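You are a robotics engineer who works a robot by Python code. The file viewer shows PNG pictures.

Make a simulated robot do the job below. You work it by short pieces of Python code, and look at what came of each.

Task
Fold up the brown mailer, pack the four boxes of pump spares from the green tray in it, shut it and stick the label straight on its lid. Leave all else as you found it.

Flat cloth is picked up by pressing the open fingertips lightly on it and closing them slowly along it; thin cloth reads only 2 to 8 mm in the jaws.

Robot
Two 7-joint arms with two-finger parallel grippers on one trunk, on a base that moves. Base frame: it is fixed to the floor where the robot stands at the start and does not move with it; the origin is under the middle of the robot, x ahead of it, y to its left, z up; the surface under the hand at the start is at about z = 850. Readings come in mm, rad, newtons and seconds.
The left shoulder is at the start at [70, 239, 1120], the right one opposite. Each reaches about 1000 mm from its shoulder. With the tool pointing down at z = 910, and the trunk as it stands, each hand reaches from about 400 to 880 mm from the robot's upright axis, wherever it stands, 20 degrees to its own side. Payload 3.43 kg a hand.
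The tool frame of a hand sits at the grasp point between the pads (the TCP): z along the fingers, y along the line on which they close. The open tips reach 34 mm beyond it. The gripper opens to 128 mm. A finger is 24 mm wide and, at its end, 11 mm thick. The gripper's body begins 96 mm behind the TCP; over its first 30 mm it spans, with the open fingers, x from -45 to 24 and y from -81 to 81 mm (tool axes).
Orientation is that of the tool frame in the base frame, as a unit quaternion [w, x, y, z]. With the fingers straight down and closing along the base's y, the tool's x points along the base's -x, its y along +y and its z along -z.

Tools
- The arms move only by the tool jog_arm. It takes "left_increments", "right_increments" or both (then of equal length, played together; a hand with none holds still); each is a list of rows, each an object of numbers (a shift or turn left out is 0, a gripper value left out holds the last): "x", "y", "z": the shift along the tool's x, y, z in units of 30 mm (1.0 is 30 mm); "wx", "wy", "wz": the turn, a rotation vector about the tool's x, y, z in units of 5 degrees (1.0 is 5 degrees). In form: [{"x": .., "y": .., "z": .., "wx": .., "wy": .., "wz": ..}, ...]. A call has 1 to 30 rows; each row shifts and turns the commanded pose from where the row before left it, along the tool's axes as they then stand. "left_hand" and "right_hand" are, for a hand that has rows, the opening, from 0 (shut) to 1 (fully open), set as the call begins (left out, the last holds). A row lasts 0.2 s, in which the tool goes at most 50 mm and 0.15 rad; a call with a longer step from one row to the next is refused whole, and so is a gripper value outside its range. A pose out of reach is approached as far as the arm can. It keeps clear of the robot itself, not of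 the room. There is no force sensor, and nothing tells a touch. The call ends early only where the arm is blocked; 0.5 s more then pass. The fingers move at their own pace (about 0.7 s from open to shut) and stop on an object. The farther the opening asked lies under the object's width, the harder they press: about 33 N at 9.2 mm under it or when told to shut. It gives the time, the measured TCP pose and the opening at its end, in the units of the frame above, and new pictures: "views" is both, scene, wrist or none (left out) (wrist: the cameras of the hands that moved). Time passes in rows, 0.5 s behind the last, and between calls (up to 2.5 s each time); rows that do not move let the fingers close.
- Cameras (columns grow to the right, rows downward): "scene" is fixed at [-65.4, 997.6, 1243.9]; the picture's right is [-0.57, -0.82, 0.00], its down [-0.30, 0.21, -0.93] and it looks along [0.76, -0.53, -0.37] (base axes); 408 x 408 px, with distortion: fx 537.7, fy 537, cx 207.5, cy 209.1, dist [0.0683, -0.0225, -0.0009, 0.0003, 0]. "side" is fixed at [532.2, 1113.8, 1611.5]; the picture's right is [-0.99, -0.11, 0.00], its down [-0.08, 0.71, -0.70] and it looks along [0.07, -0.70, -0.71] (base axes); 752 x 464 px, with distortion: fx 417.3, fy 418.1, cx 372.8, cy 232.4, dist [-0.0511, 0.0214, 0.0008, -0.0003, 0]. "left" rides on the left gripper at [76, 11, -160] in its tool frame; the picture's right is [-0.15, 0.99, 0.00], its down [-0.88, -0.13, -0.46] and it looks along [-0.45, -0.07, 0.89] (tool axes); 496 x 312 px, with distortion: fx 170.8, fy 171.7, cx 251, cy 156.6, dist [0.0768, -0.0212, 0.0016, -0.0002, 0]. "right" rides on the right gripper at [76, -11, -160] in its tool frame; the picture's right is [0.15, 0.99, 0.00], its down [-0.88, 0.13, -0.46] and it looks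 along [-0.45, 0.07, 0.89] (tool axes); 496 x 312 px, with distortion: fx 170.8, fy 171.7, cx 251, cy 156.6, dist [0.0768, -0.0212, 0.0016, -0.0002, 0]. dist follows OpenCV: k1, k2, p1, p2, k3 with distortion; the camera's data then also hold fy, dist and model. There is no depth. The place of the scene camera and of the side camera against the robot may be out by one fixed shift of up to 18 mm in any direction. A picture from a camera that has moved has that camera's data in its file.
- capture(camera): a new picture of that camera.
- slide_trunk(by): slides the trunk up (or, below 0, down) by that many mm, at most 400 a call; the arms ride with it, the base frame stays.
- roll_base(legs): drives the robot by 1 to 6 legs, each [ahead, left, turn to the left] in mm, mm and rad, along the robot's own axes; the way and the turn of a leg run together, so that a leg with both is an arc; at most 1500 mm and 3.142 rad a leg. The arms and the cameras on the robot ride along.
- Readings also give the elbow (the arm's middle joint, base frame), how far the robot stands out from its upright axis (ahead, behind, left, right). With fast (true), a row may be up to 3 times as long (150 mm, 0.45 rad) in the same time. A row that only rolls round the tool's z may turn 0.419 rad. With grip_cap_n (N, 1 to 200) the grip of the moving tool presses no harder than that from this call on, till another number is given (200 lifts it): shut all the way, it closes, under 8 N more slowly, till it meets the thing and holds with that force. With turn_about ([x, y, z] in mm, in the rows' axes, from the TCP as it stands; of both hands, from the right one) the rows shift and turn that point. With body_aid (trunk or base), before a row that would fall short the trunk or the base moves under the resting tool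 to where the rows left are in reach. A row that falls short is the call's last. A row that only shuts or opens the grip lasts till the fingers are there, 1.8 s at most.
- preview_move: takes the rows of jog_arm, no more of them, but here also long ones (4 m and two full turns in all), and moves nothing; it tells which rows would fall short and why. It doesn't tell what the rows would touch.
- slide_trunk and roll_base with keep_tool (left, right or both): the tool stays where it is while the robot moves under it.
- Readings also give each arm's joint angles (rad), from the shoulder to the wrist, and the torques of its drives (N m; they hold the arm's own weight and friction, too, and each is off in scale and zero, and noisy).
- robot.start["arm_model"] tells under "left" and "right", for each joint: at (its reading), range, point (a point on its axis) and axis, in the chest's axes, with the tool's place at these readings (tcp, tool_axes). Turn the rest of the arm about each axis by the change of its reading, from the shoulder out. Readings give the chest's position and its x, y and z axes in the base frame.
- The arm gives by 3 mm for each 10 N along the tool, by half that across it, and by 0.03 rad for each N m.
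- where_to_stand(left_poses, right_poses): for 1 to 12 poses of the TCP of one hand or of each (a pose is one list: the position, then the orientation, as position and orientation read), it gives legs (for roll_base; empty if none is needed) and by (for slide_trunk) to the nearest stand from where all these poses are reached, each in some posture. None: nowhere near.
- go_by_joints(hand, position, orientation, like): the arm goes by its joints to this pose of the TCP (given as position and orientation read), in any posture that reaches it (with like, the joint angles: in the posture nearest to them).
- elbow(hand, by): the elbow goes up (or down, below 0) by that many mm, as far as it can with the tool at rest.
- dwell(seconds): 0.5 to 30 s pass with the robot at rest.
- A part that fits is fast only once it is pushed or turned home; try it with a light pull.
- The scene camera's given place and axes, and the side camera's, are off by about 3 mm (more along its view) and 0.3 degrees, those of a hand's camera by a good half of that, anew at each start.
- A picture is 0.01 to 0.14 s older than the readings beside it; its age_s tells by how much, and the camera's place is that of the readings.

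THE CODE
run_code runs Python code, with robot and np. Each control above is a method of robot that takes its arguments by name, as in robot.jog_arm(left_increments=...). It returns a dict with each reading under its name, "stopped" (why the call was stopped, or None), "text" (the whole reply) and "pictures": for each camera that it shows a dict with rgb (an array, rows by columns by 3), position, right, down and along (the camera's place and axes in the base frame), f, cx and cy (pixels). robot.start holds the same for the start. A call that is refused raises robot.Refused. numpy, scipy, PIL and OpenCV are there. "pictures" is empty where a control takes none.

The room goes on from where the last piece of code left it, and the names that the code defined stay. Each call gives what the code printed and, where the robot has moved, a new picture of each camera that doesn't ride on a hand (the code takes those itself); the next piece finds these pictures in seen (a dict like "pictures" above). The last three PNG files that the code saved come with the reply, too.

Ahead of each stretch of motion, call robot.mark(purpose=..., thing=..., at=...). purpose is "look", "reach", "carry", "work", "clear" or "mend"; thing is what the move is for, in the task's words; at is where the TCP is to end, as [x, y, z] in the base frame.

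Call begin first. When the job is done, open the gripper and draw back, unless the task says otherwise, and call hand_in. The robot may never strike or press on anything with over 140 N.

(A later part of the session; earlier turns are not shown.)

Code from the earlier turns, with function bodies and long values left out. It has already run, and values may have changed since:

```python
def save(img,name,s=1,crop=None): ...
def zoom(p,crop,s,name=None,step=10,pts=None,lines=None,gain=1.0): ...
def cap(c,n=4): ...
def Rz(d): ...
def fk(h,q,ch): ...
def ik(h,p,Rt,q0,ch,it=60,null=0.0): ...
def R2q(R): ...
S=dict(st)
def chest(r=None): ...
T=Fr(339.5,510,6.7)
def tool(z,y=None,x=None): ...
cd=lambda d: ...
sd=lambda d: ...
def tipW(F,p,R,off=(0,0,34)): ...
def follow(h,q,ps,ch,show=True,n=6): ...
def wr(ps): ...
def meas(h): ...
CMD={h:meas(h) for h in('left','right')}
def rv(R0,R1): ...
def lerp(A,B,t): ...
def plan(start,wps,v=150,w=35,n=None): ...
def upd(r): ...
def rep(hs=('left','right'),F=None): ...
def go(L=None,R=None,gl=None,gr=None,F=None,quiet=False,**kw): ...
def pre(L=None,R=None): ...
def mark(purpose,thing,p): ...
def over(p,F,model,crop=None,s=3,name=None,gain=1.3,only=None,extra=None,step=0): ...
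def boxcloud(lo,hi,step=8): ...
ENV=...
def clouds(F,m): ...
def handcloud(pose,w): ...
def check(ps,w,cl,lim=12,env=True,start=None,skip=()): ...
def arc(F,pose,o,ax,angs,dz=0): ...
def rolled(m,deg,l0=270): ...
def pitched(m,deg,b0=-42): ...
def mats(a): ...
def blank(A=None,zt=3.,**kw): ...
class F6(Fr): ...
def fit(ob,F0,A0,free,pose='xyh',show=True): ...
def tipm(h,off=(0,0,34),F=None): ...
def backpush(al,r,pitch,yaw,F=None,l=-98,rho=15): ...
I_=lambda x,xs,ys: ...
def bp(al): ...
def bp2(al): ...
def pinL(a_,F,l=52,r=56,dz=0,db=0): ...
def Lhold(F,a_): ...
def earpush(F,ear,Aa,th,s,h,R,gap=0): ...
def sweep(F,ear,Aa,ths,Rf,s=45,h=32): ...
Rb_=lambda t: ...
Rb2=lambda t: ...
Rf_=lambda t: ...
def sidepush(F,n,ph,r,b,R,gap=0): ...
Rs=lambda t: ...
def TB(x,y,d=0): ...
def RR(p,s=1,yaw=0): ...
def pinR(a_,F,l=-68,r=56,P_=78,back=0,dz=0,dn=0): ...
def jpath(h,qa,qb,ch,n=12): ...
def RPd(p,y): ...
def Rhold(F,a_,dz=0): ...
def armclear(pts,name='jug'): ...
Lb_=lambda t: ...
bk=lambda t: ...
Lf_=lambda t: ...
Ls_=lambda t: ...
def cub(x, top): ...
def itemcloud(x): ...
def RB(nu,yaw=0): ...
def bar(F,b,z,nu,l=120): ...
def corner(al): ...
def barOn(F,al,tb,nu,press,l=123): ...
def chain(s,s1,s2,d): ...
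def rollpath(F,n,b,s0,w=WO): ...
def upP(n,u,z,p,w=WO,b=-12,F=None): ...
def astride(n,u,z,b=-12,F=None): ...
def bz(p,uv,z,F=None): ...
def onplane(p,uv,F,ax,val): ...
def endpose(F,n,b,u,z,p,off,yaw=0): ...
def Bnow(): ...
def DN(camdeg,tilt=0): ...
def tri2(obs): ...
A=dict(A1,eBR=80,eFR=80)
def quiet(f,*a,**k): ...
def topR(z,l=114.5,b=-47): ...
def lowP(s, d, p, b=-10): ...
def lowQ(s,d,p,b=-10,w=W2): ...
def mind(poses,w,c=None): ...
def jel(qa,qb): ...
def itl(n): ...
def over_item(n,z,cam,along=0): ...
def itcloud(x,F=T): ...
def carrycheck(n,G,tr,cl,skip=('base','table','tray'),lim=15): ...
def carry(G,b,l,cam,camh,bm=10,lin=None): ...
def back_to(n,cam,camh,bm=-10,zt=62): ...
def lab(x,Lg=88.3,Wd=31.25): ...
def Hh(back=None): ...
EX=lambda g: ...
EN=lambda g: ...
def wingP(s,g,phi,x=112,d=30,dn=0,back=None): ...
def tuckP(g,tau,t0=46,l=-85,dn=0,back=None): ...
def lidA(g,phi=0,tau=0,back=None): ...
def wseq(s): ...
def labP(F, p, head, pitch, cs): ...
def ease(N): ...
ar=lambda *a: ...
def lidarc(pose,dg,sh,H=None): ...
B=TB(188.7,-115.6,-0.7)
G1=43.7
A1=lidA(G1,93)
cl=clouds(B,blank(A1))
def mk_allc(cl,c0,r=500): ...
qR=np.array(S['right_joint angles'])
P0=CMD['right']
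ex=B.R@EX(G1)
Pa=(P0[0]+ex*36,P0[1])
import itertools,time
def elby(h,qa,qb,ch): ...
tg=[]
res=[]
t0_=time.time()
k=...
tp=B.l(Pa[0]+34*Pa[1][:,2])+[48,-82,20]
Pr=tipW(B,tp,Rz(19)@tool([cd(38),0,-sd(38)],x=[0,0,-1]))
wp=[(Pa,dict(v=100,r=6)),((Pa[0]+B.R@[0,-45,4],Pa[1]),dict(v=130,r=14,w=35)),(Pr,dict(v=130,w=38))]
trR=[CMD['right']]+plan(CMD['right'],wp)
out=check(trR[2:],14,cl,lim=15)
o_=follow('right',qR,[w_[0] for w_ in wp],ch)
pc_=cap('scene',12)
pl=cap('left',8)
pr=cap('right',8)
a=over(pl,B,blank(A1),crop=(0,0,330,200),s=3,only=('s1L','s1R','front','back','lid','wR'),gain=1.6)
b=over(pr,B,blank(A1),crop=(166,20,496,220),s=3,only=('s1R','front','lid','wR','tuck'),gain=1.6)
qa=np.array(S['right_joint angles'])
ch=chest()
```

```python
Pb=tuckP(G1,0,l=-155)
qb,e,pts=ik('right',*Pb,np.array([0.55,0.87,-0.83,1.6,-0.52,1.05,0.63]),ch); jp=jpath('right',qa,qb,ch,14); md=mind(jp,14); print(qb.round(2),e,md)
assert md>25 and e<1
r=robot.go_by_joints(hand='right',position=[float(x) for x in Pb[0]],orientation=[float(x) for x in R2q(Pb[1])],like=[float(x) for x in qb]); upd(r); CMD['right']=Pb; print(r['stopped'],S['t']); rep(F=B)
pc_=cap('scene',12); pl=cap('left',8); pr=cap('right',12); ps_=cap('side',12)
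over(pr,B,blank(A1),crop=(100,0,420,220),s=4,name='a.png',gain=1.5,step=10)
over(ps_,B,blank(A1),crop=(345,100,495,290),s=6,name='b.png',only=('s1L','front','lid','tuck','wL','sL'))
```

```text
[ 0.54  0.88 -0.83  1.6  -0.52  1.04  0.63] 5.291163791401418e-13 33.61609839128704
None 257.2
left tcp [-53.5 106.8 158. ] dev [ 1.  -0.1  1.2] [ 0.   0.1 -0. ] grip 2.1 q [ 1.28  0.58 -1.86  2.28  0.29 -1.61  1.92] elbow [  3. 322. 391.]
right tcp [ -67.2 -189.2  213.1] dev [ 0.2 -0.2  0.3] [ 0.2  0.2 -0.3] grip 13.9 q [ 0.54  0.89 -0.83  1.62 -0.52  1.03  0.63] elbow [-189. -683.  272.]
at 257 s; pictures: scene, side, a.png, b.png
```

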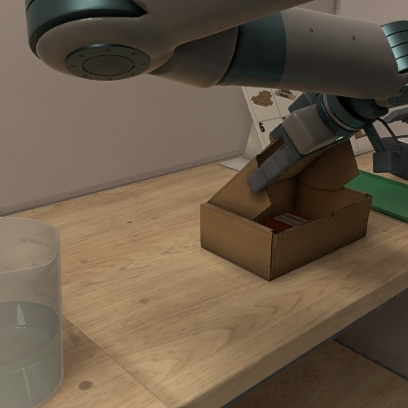

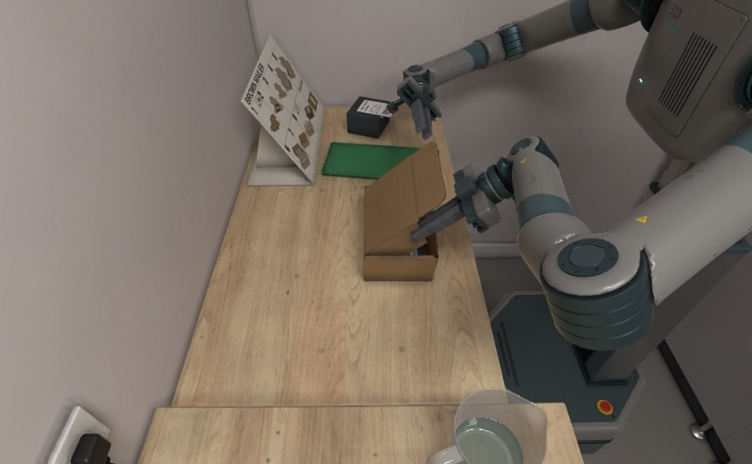

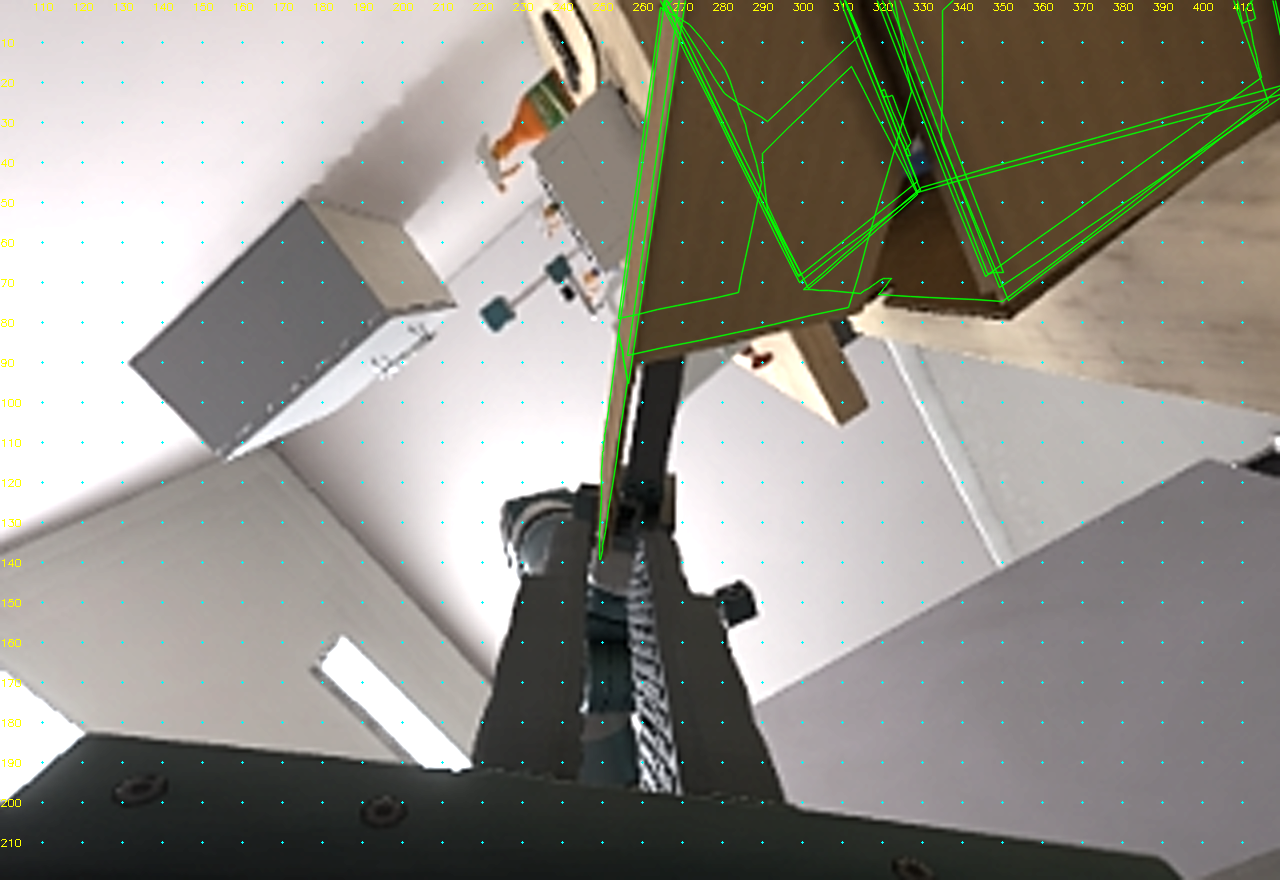

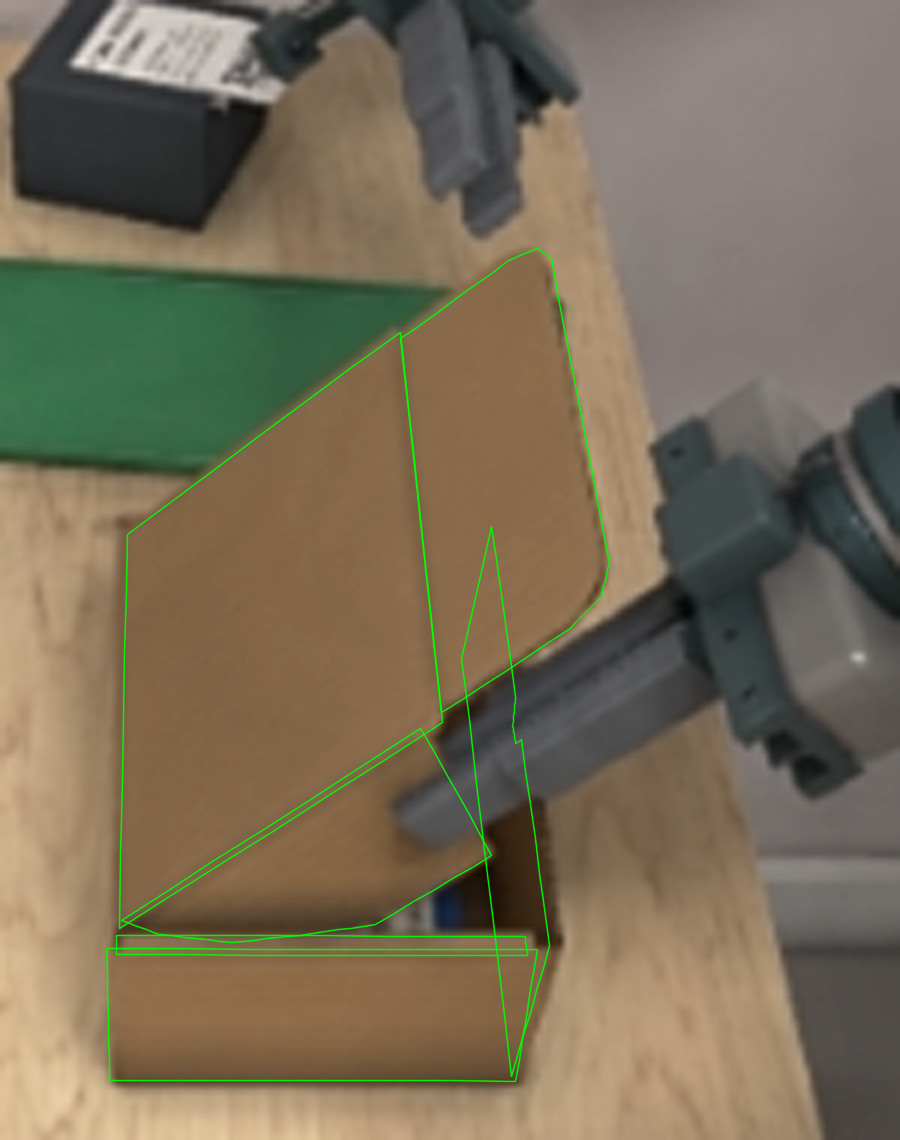

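```python
T0=43; LT=-87.5
Pp=tuckP(G1,0,t0=T0-1,l=LT,dn=-0.3)
trR=plan(CMD['right'],[(tuckP(G1,0,t0=T0-1,l=-115,dn=-0.3),dict(v=110)),(Pp,dict(v=70))])
check(trR,22,cl,lim=20)
go(R=trR,gr=22/128,F=B)
pr0=cap('right',6)
go(R=[CMD['right']],gr=0,F=B); rep(('left',),B)
pr=cap('right',12); ps_=cap('side',12); pl=cap('left',8)
a=zoom(pr0,(215,40,345,170),6,None,step=0,gain=1.5); b=zoom(pr,(215,40,345,170),6,None,step=10,gain=1.5); save(np.hstack([a,b]),'a.png')
over(ps_,B,blank(A1),crop=(385,115,465,205),s=10,name='b.png',only=('lid','tuck'))
```

```text
close: {'tip+/tuck': (9.2, 4), 'tip-/tuck': (12.8, 4)}
t 258.6 rows 5
right tcp [ -63.9 -123.6  209.5] dev [ 0.5 -2.1 -0.8] [ 0.2  0.3 -0.2] grip 21.8 q [ 0.57  0.8  -0.88  1.66 -0.59  0.91  0.68] elbow [-166. -653.  255.]
t 259.2 rows 1
right tcp [ -63.7 -123.1  209.9] dev [ 0.7 -1.6 -0.4] [-0.2 -0.  -0.1] grip 1.7 q [ 0.57  0.8  -0.89  1.66 -0.59  0.91  0.68] elbow [-167. -655.  252.]
left tcp [-53.5 106.7 158. ] dev [ 1.  -0.2  1.2] [ 0.1  0.1 -0.1] grip 2.1 q [ 1.28  0.58 -1.86  2.28  0.29 -1.61  1.92] elbow [  3. 322. 391.]
at 259 s; pictures: scene, side, a.png, b.png
```

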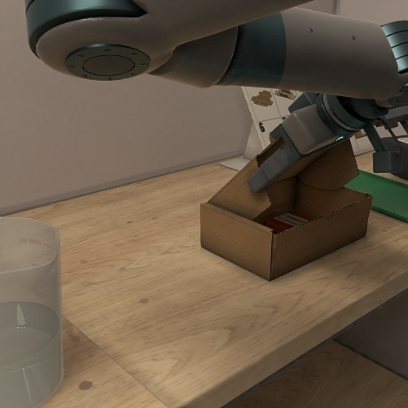

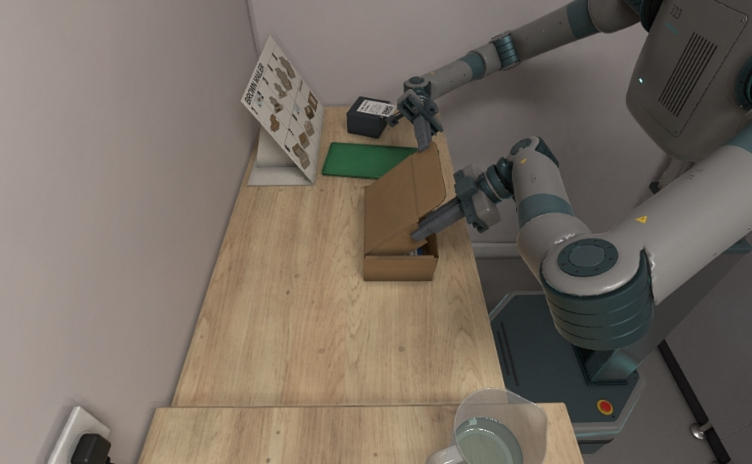

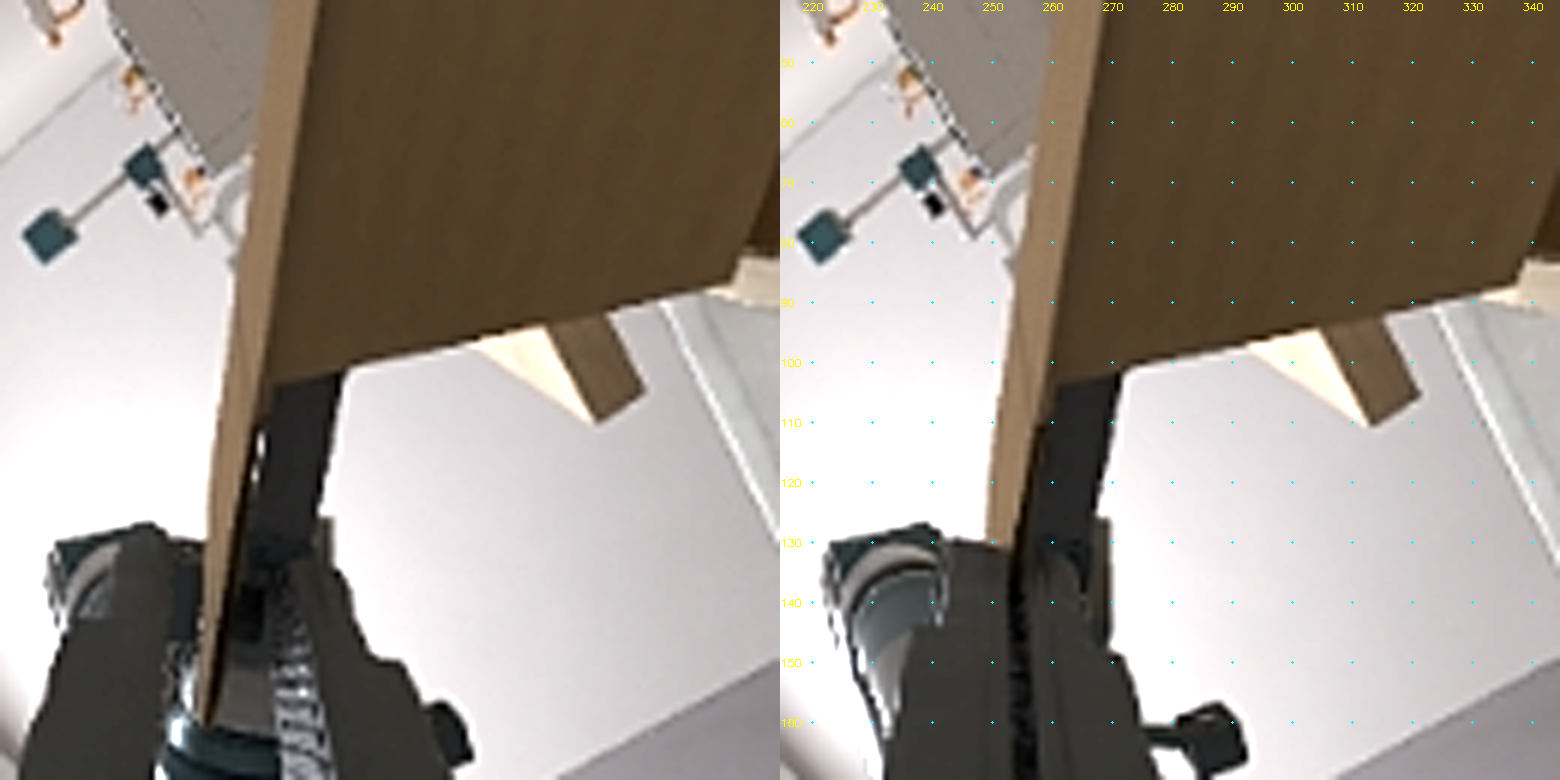

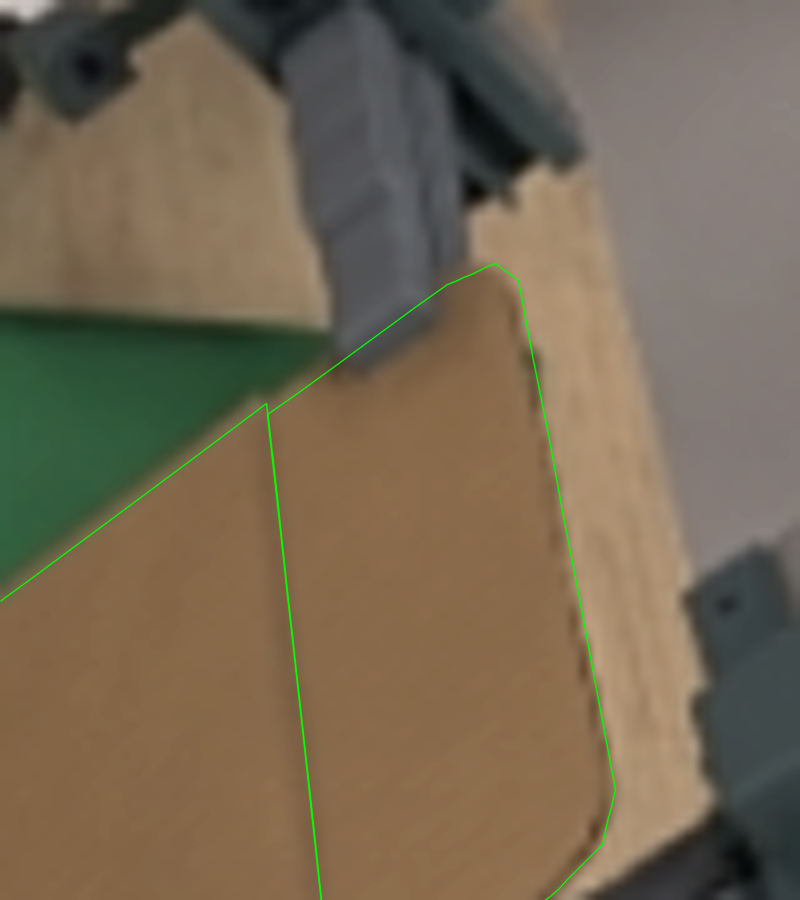

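```python
pm,Rm_=meas('right')
def intool(p,uv,l,pose):
    X=B.w(onplane(p,uv,B,1,l)); return (X-pose[0])@pose[1]
print('wing root',intool(pr,(260.7,104.2),-111,(pm,Rm_)).round(1),'lid corner',intool(pr,(258.7,110.5),-110,(pm,Rm_)).round(1),'wing tip',intool(pr,(336.8,87),-113,(pm,Rm_)).round(1),'tuck tip',intool(pr0,(249.3,160.5),-99,(pm,Rm_)).round(1))
def holdL(z,b=-65,l=119): return tipW(B,(b,l,z),Rz(-20)@tool([cd(44),0,-sd(44)],x=[0,0,-1]),off=(12,-12.5,34))
P0=CMD['left']; Pa=(P0[0]+ex*35,P0[1])
wp=[(Pa,dict(v=100,r=6)),((Pa[0]+B.R@[-4,36,-6],Pa[1]),dict(v=120,r=12,w=35)),(holdL(100,-66,122),dict(v=120,w=35,r=8)),(holdL(83),dict(v=70))]
trL=[CMD['left']]+plan(CMD['left'],wp); print(len(trL))
cl=clouds(B,blank(A1)); out=check(trL[2:],14,cl,lim=12)
o_=follow('left',np.array(S['left_joint angles']),[w_[0] for w_ in wp]+[holdL(74)],chest()); print([armclear(x[3]) for x in o_])
assert max(x[1] for x in o_)<1 and pre(L=trL)
mark('reach','top of the left wall of the brown mailer',holdL(78))
go(L=trL,gl=14/128,F=B); rep(('right',),B); print('edge',tipm('left',(12,-12.5,34)))
pc_=cap('scene',12); pl=cap('left',8); pr=cap('right',8); ps_=cap('side',12)
over(pl,B,blank(A1),crop=(110,0,350,200),s=5,name='a.png',only=('s1L','s1R','front','wL','sL'),gain=1.6)
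over(ps_,B,blank(A1),crop=(345,170,475,290),s=7,name='b.png',only=('s1L','front','lid','tuck','wL','sL'))
over(pc_,B,blank(A1),crop=(190,120,390,295),s=5,name='c.png',only=('s1L','s1R','front','lid','tuck','wL','wR','sL'))
```

```text
wing root [47.7  3.5 12.3] lid corner [41.4  2.6 13.2] wing tip [72.  68.4 10.4] tuck tip [-23.7   2.3  24.1]
10
close: {'tip-/wL': (4.3, 6.5), 'tip-/sL': (6.0, 7), 'tip-/eFL': (7.9, 7), 'tip-/s1L': (7.5, 7), 'tip-/s2L': (6.1, 7)}
  left 0.0 0.14 [ 1.27  0.59 -1.82  2.38  0.31 -1.69  1.92] elbow [ -0. 323. 392.]
  left 0.0 0.11 [ 1.23  0.7  -1.8   2.41  0.26 -1.63  1.87] elbow [-29. 362. 387.]
  left 0.0 0.12 [ 1.17  0.85 -1.82  2.31  0.17 -1.16  1.47] elbow [-74. 410. 383.]
  left 0.0 0.2 [ 1.07  0.84 -1.75  2.28  0.14 -1.16  1.42] elbow [-85. 408. 358.]
  left 0.0 0.24 [ 1.    0.84 -1.68  2.26  0.13 -1.15  1.37] elbow [-95. 408. 341.]
[[np.float64(197.0), np.float64(197.0)], [np.float64(195.0), np.float64(195.0)], [np.float64(208.0), np.float64(190.0)], [np.float64(192.0), np.float64(176.0)], [np.float64(185.0), np.float64(170.0)]]
preview: every row is in reach
t 262.1 rows 10
left tcp [-74.3 135.6 114.3] dev [ 1.5 -0.7 -1. ] [ 0.1  0.2 -0.2] grip 13.7 q [ 1.3   0.78 -2.04  2.29  0.1  -1.14  1.64] elbow [-44. 393. 410.]
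right tcp [ -65.  -121.4  211.2] dev [-0.7  0.1  0.9] [-0.1 -0.2 -0. ] grip 1.7 q [ 0.57  0.8  -0.89  1.66 -0.59  0.91  0.68] elbow [-166. -656.  258.]
edge [-63.6 118.4  82. ]
at 262 s; pictures: scene, side, a.png, b.png, c.png
```

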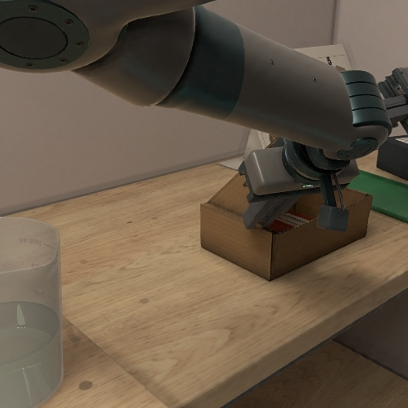

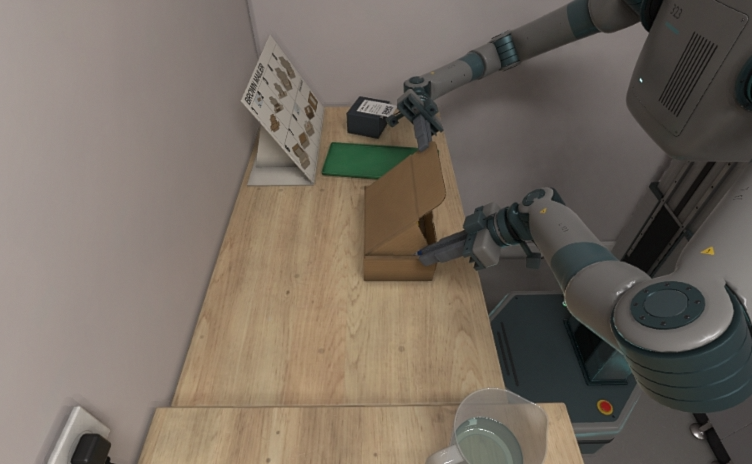

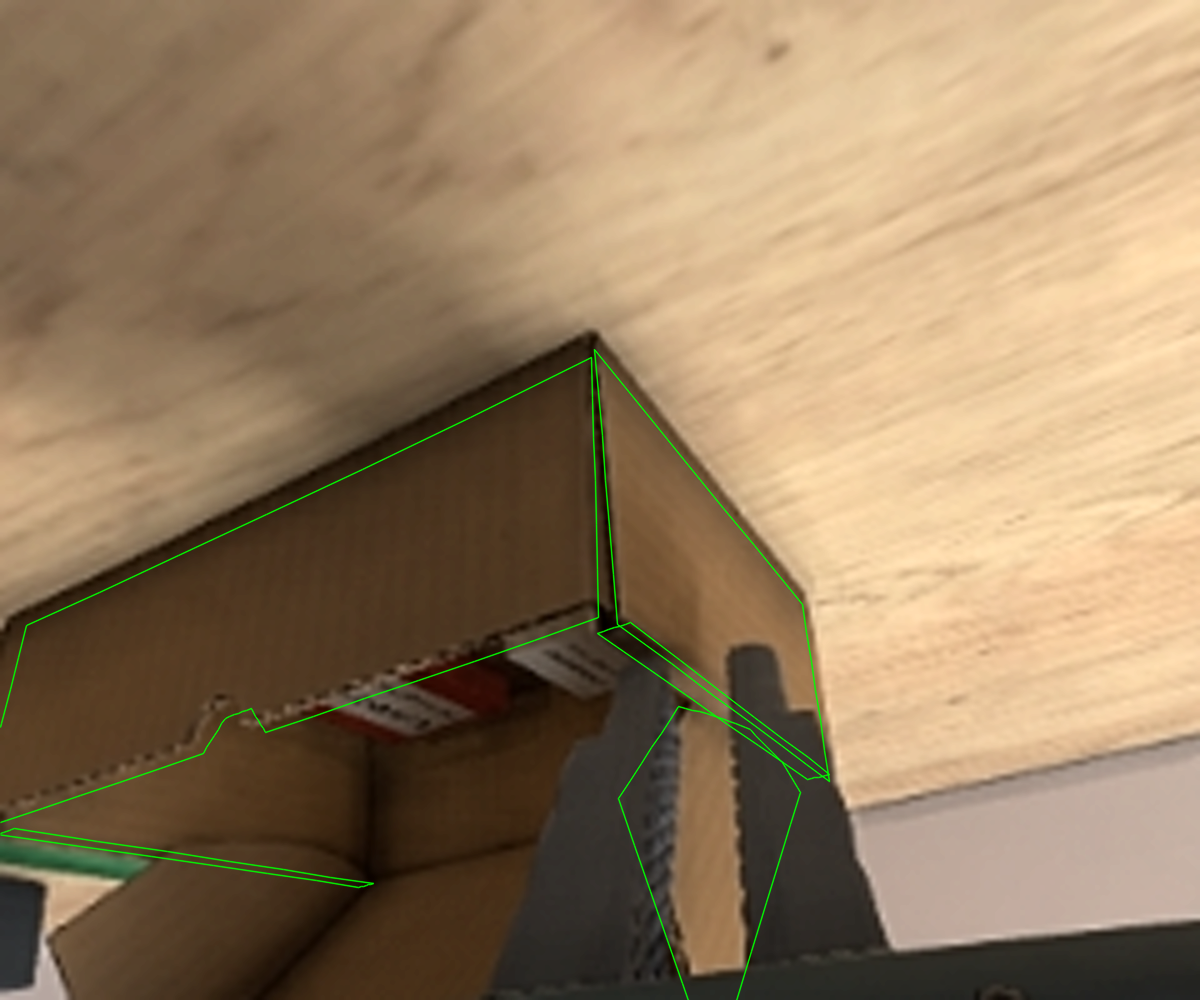

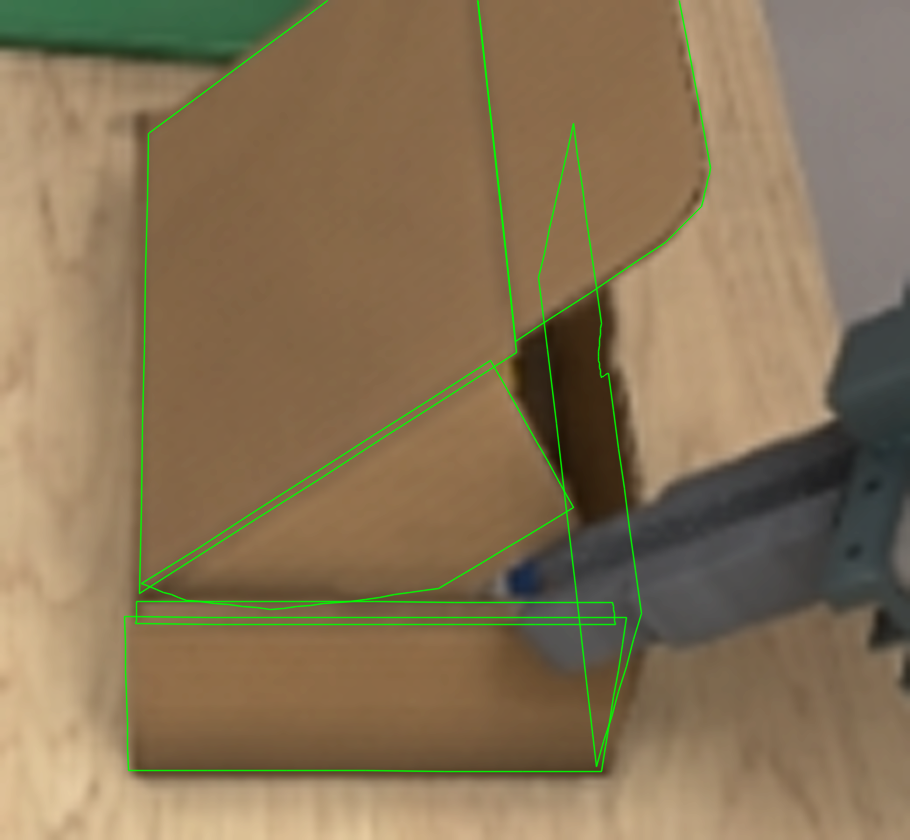

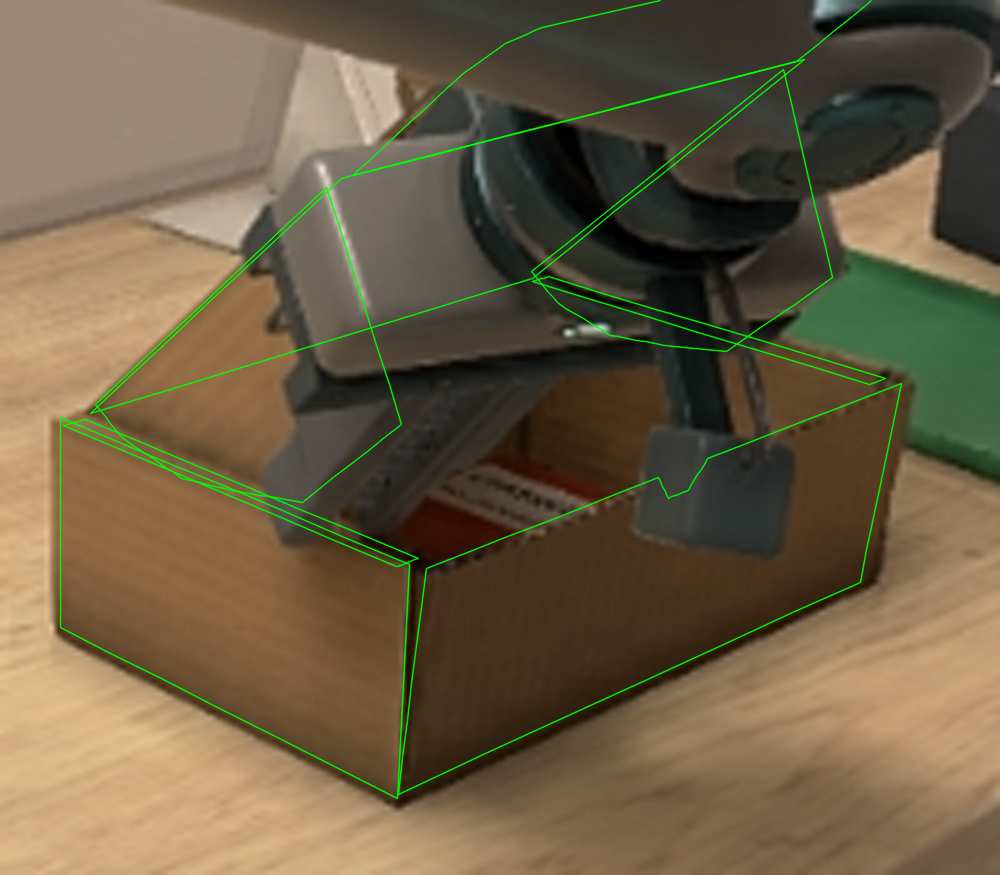

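```python
T0=41; B=TB(187.7,-115.6,-0.9)
pm,Rm_=meas('right'); Cc=B.l(CMD['right'][0]+CMD['right'][1]@[T0,0,34]); print('crease',Cc.round(1))
# hinge and lid angle that go with the present grip
hb=Cc[0]+np.sqrt(148.5**2-(Cc[2]-78.4)**2); g0=np.degrees(np.arcsin((Cc[2]-78.4)/148.5)); bk0=np.degrees(np.arccos((hb-76.5)/77)); print(hb,g0,bk0)
LT=Cc[1]
tt=ease(15)
trR=[tuckP(g0+(35-g0)*t**1.5,96*t,t0=T0,l=LT,back=bk0+(87.5-bk0)*max(0,(t-.25)/.75)) for t in tt]
print((trR[0][0]-CMD['right'][0]).round(1),max(np.linalg.norm(rv(a_[1],b_[1])) for a_,b_ in zip(trR[:-1],trR[1:])))
trL=plan(CMD['left'],[holdL(73,-64.5,119.3)],n=3)
o_=follow('right',np.array(S['right_joint angles']),trR+[tuckP(22,96,t0=T0,l=LT,back=86)],chest(),show=False,n=2); print(max(x[1] for x in o_),min(x[2] for x in o_),o_[-1][0].round(2),[T.l(o_[-1][3][i]).round(0) for i in(3,5)])
check(trR+[tuckP(22,96,t0=T0,l=LT,back=86)],2,{k:v_ for k,v_ in cl.items() if k in('front','s1R','sR','eFR')},lim=30)
assert max(x[1] for x in o_)<1 and pre(L=trL,R=trR)
mark('work','tuck flap of the brown mailer',trR[-1])
go(L=trL,R=trR,F=B); print('edge',tipm('left',(12,-12.5,34)))
A1=lidA(35,89,96,back=87.5)
pc_=cap('scene',12); pl=cap('left',8); pr=cap('right',8); ps_=cap('side',16)
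over(pl,B,blank(A1),crop=(20,40,330,260),s=4,name='a.png',only=('s1L','s1R','front','tuck','sL'),gain=1.6)
over(ps_,B,blank(A1),crop=(345,140,475,290),s=7,name='b.png',only=('s1L','front','lid','tuck','wL','sL'))
over(pr,B,blank(A1),crop=(130,20,450,240),s=4,name='c.png',only=('s1R','front','lid','tuck','wR','sR'),gain=1.6,step=10)
```

```text
crease [-33.4 -87.6 181.9]
73.03026463524222 44.20081045094836 92.58270821940945
[-1.5 -0.  -1.5] 0.13726627540033526
2.858647842182671e-07 0.7800662952113844 [ 0.33  0.51 -0.51  1.37 -0.94  1.23 -1.4 ] [array([-205., -562.,  157.]), array([ 115., -472.,   95.])]
close: {'tip+/front': (11.9, 15), 'fin+/front': (14.8, 15), 'tip-/front': (8.5, 15), 'fin-/front': (12.2, 15), 'tip+/eFR': (4.6, 15), 'fin+/eFR': (10.8, 15), 'tip-/eFR': (8.3, 15), 'fin-/eFR': (13.3, 15), 'tip+/sR': (2.7, 15), 'fin+/sR': (7.0, 15), 'tip-/sR': (6.3, 15), 'fin-/sR': (9.3, 15), 'tip+/s1R': (4.2, 15), 'fin+/s1R': (6.0, 15), 'tip-/s1R': (7.8, 15), 'fin-/s1R': (9.4, 15), 'sbox/tray': (21.5, 15), 'wrist/tray': (25.6, 15)}
preview: every row is in reach
t 265.6 rows 15
left tcp [-74.2 135.9 109.7] dev [ 1.2 -0.7  4.4] [-0.3 -0.1  0.1] grip 13.8 q [ 1.29  0.78 -2.04  2.27  0.09 -1.13  1.64] elbow [-44. 398. 405.]
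right tcp [ -61.4 -122.7  137.5] dev [ 0.2 -1.1  9.8] [ 0.7 -0.1 -0.1] grip 1.7 q [ 0.35  0.54 -0.5   1.47 -0.92  1.19 -1.09] elbow [-201. -571.  168.]
edge [-63.2 118.5  77.6]
at 266 s; pictures: scene, side, a.png, b.png, c.png
```

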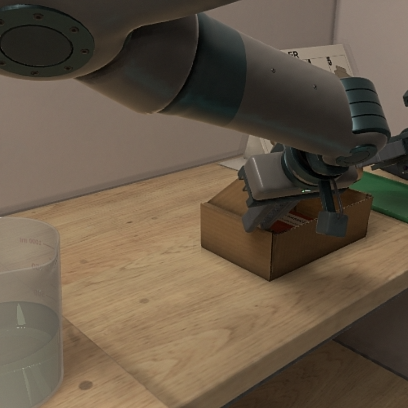

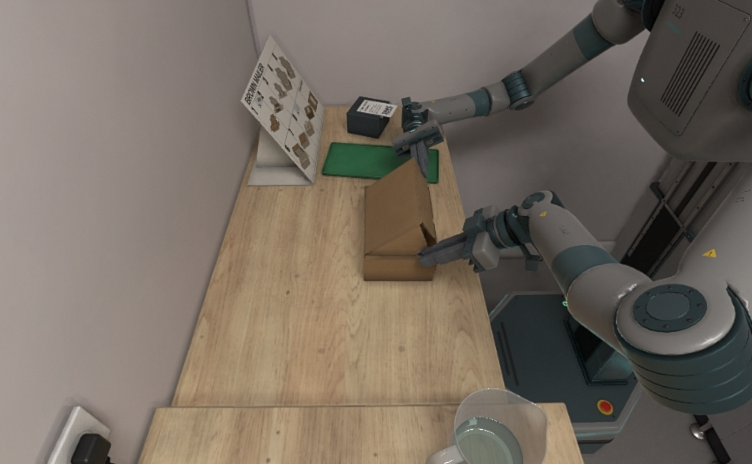

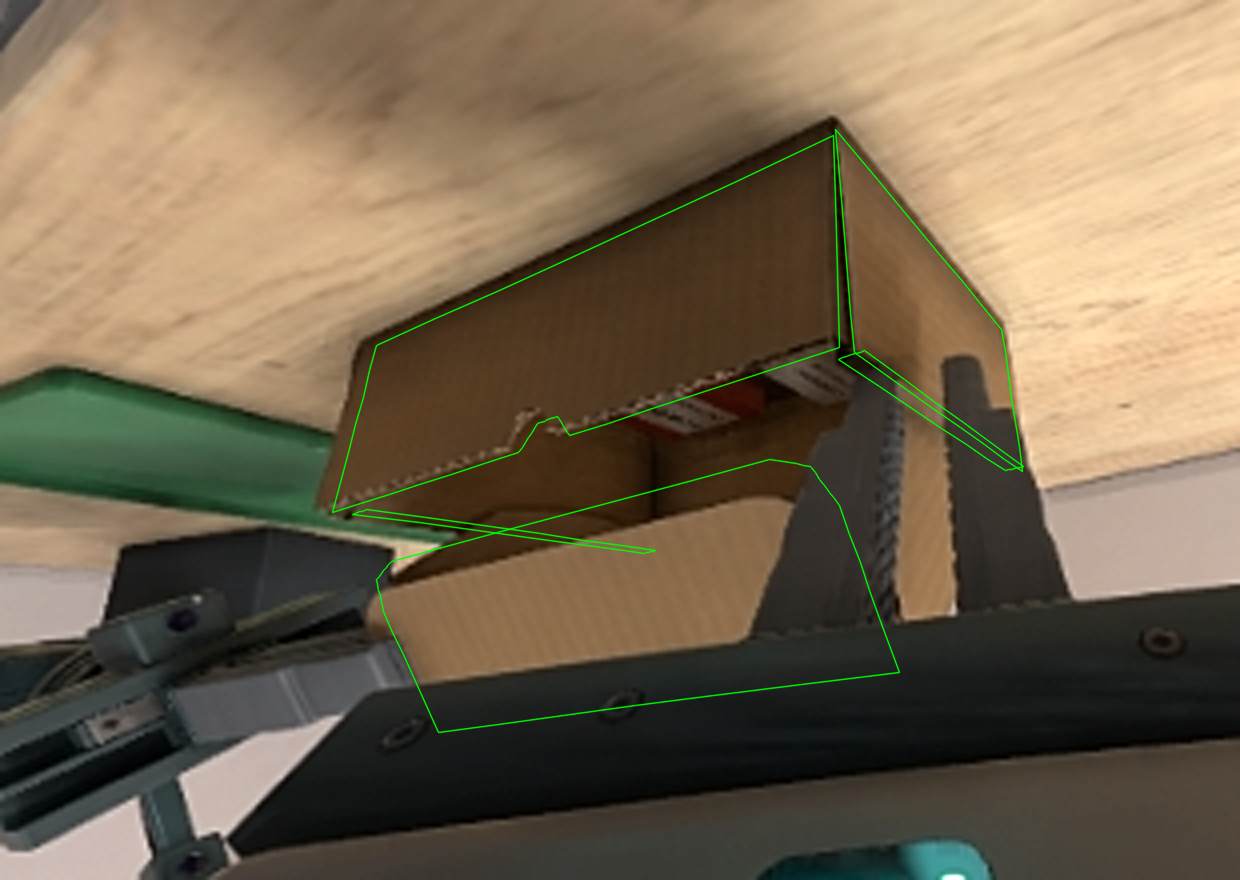

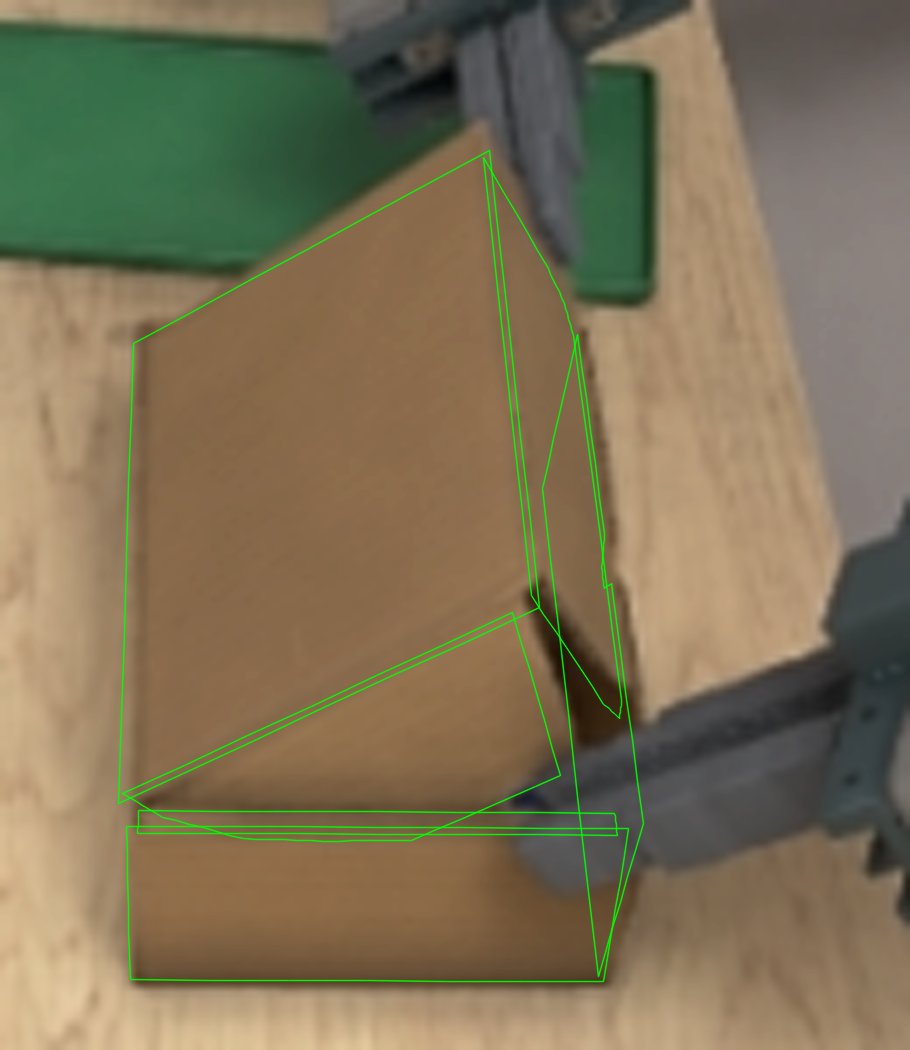

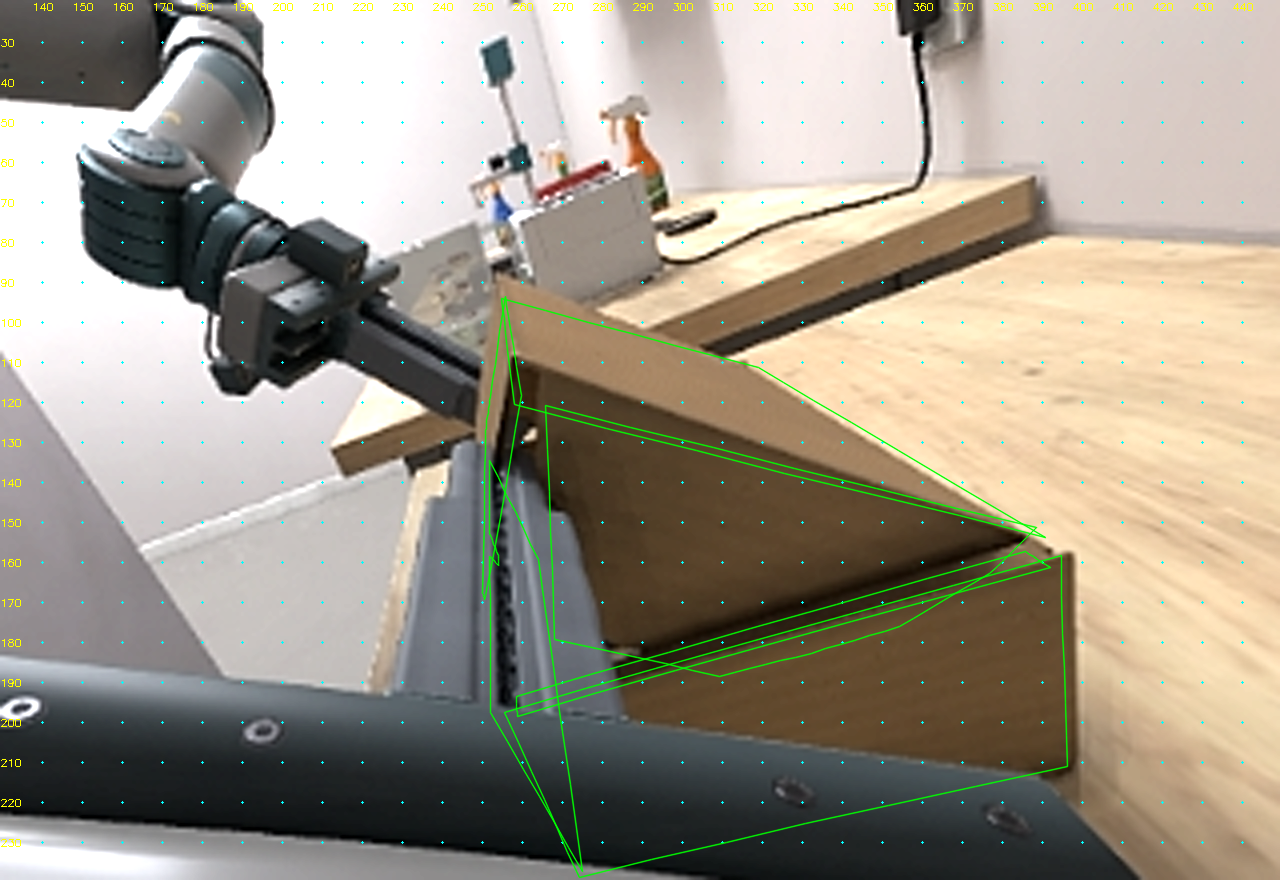

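```python
print(S['right_joint torques'],S['left_joint torques'])
A1=lidA(39.7,89,100,back=92.3)
pr=cap('right',24); pc_=cap('scene',24); ps_=cap('side',24); pl=cap('left',24)
a=zoom(pr,(255,100,405,200),9,None,step=10,gain=2.2); b=over(pr,B,blank(A1,zt=0.),crop=(255,100,405,200),s=9,only=('s1R','wR','back'),gain=2.2); save(np.vstack([a,b]),'a.png')
a=zoom(pc_,(195,165,275,235),9,None,step=0,gain=1.8); b=zoom(ps_,(355,215,435,285),9,None,step=0,gain=1.6); save(np.hstack([a,b]),'b.png')
a=zoom(pl,(95,140,225,200),10,None,step=10,gain=3.2); b=over(pl,B,blank(A1),crop=(95,140,225,200),s=10,only=('s1R','wR','back','tuck'),gain=3.2); save(np.vstack([a,b]),'c.png')
```

```text
[3.58, 13.76, -3.01, -2.37, -4.54, 0.08, -0.19] [13.78, 3.42, 2.27, 2.6, 1.55, 0.19, 0.13]
at 266 s; pictures: a.png, b.png, c.png
```

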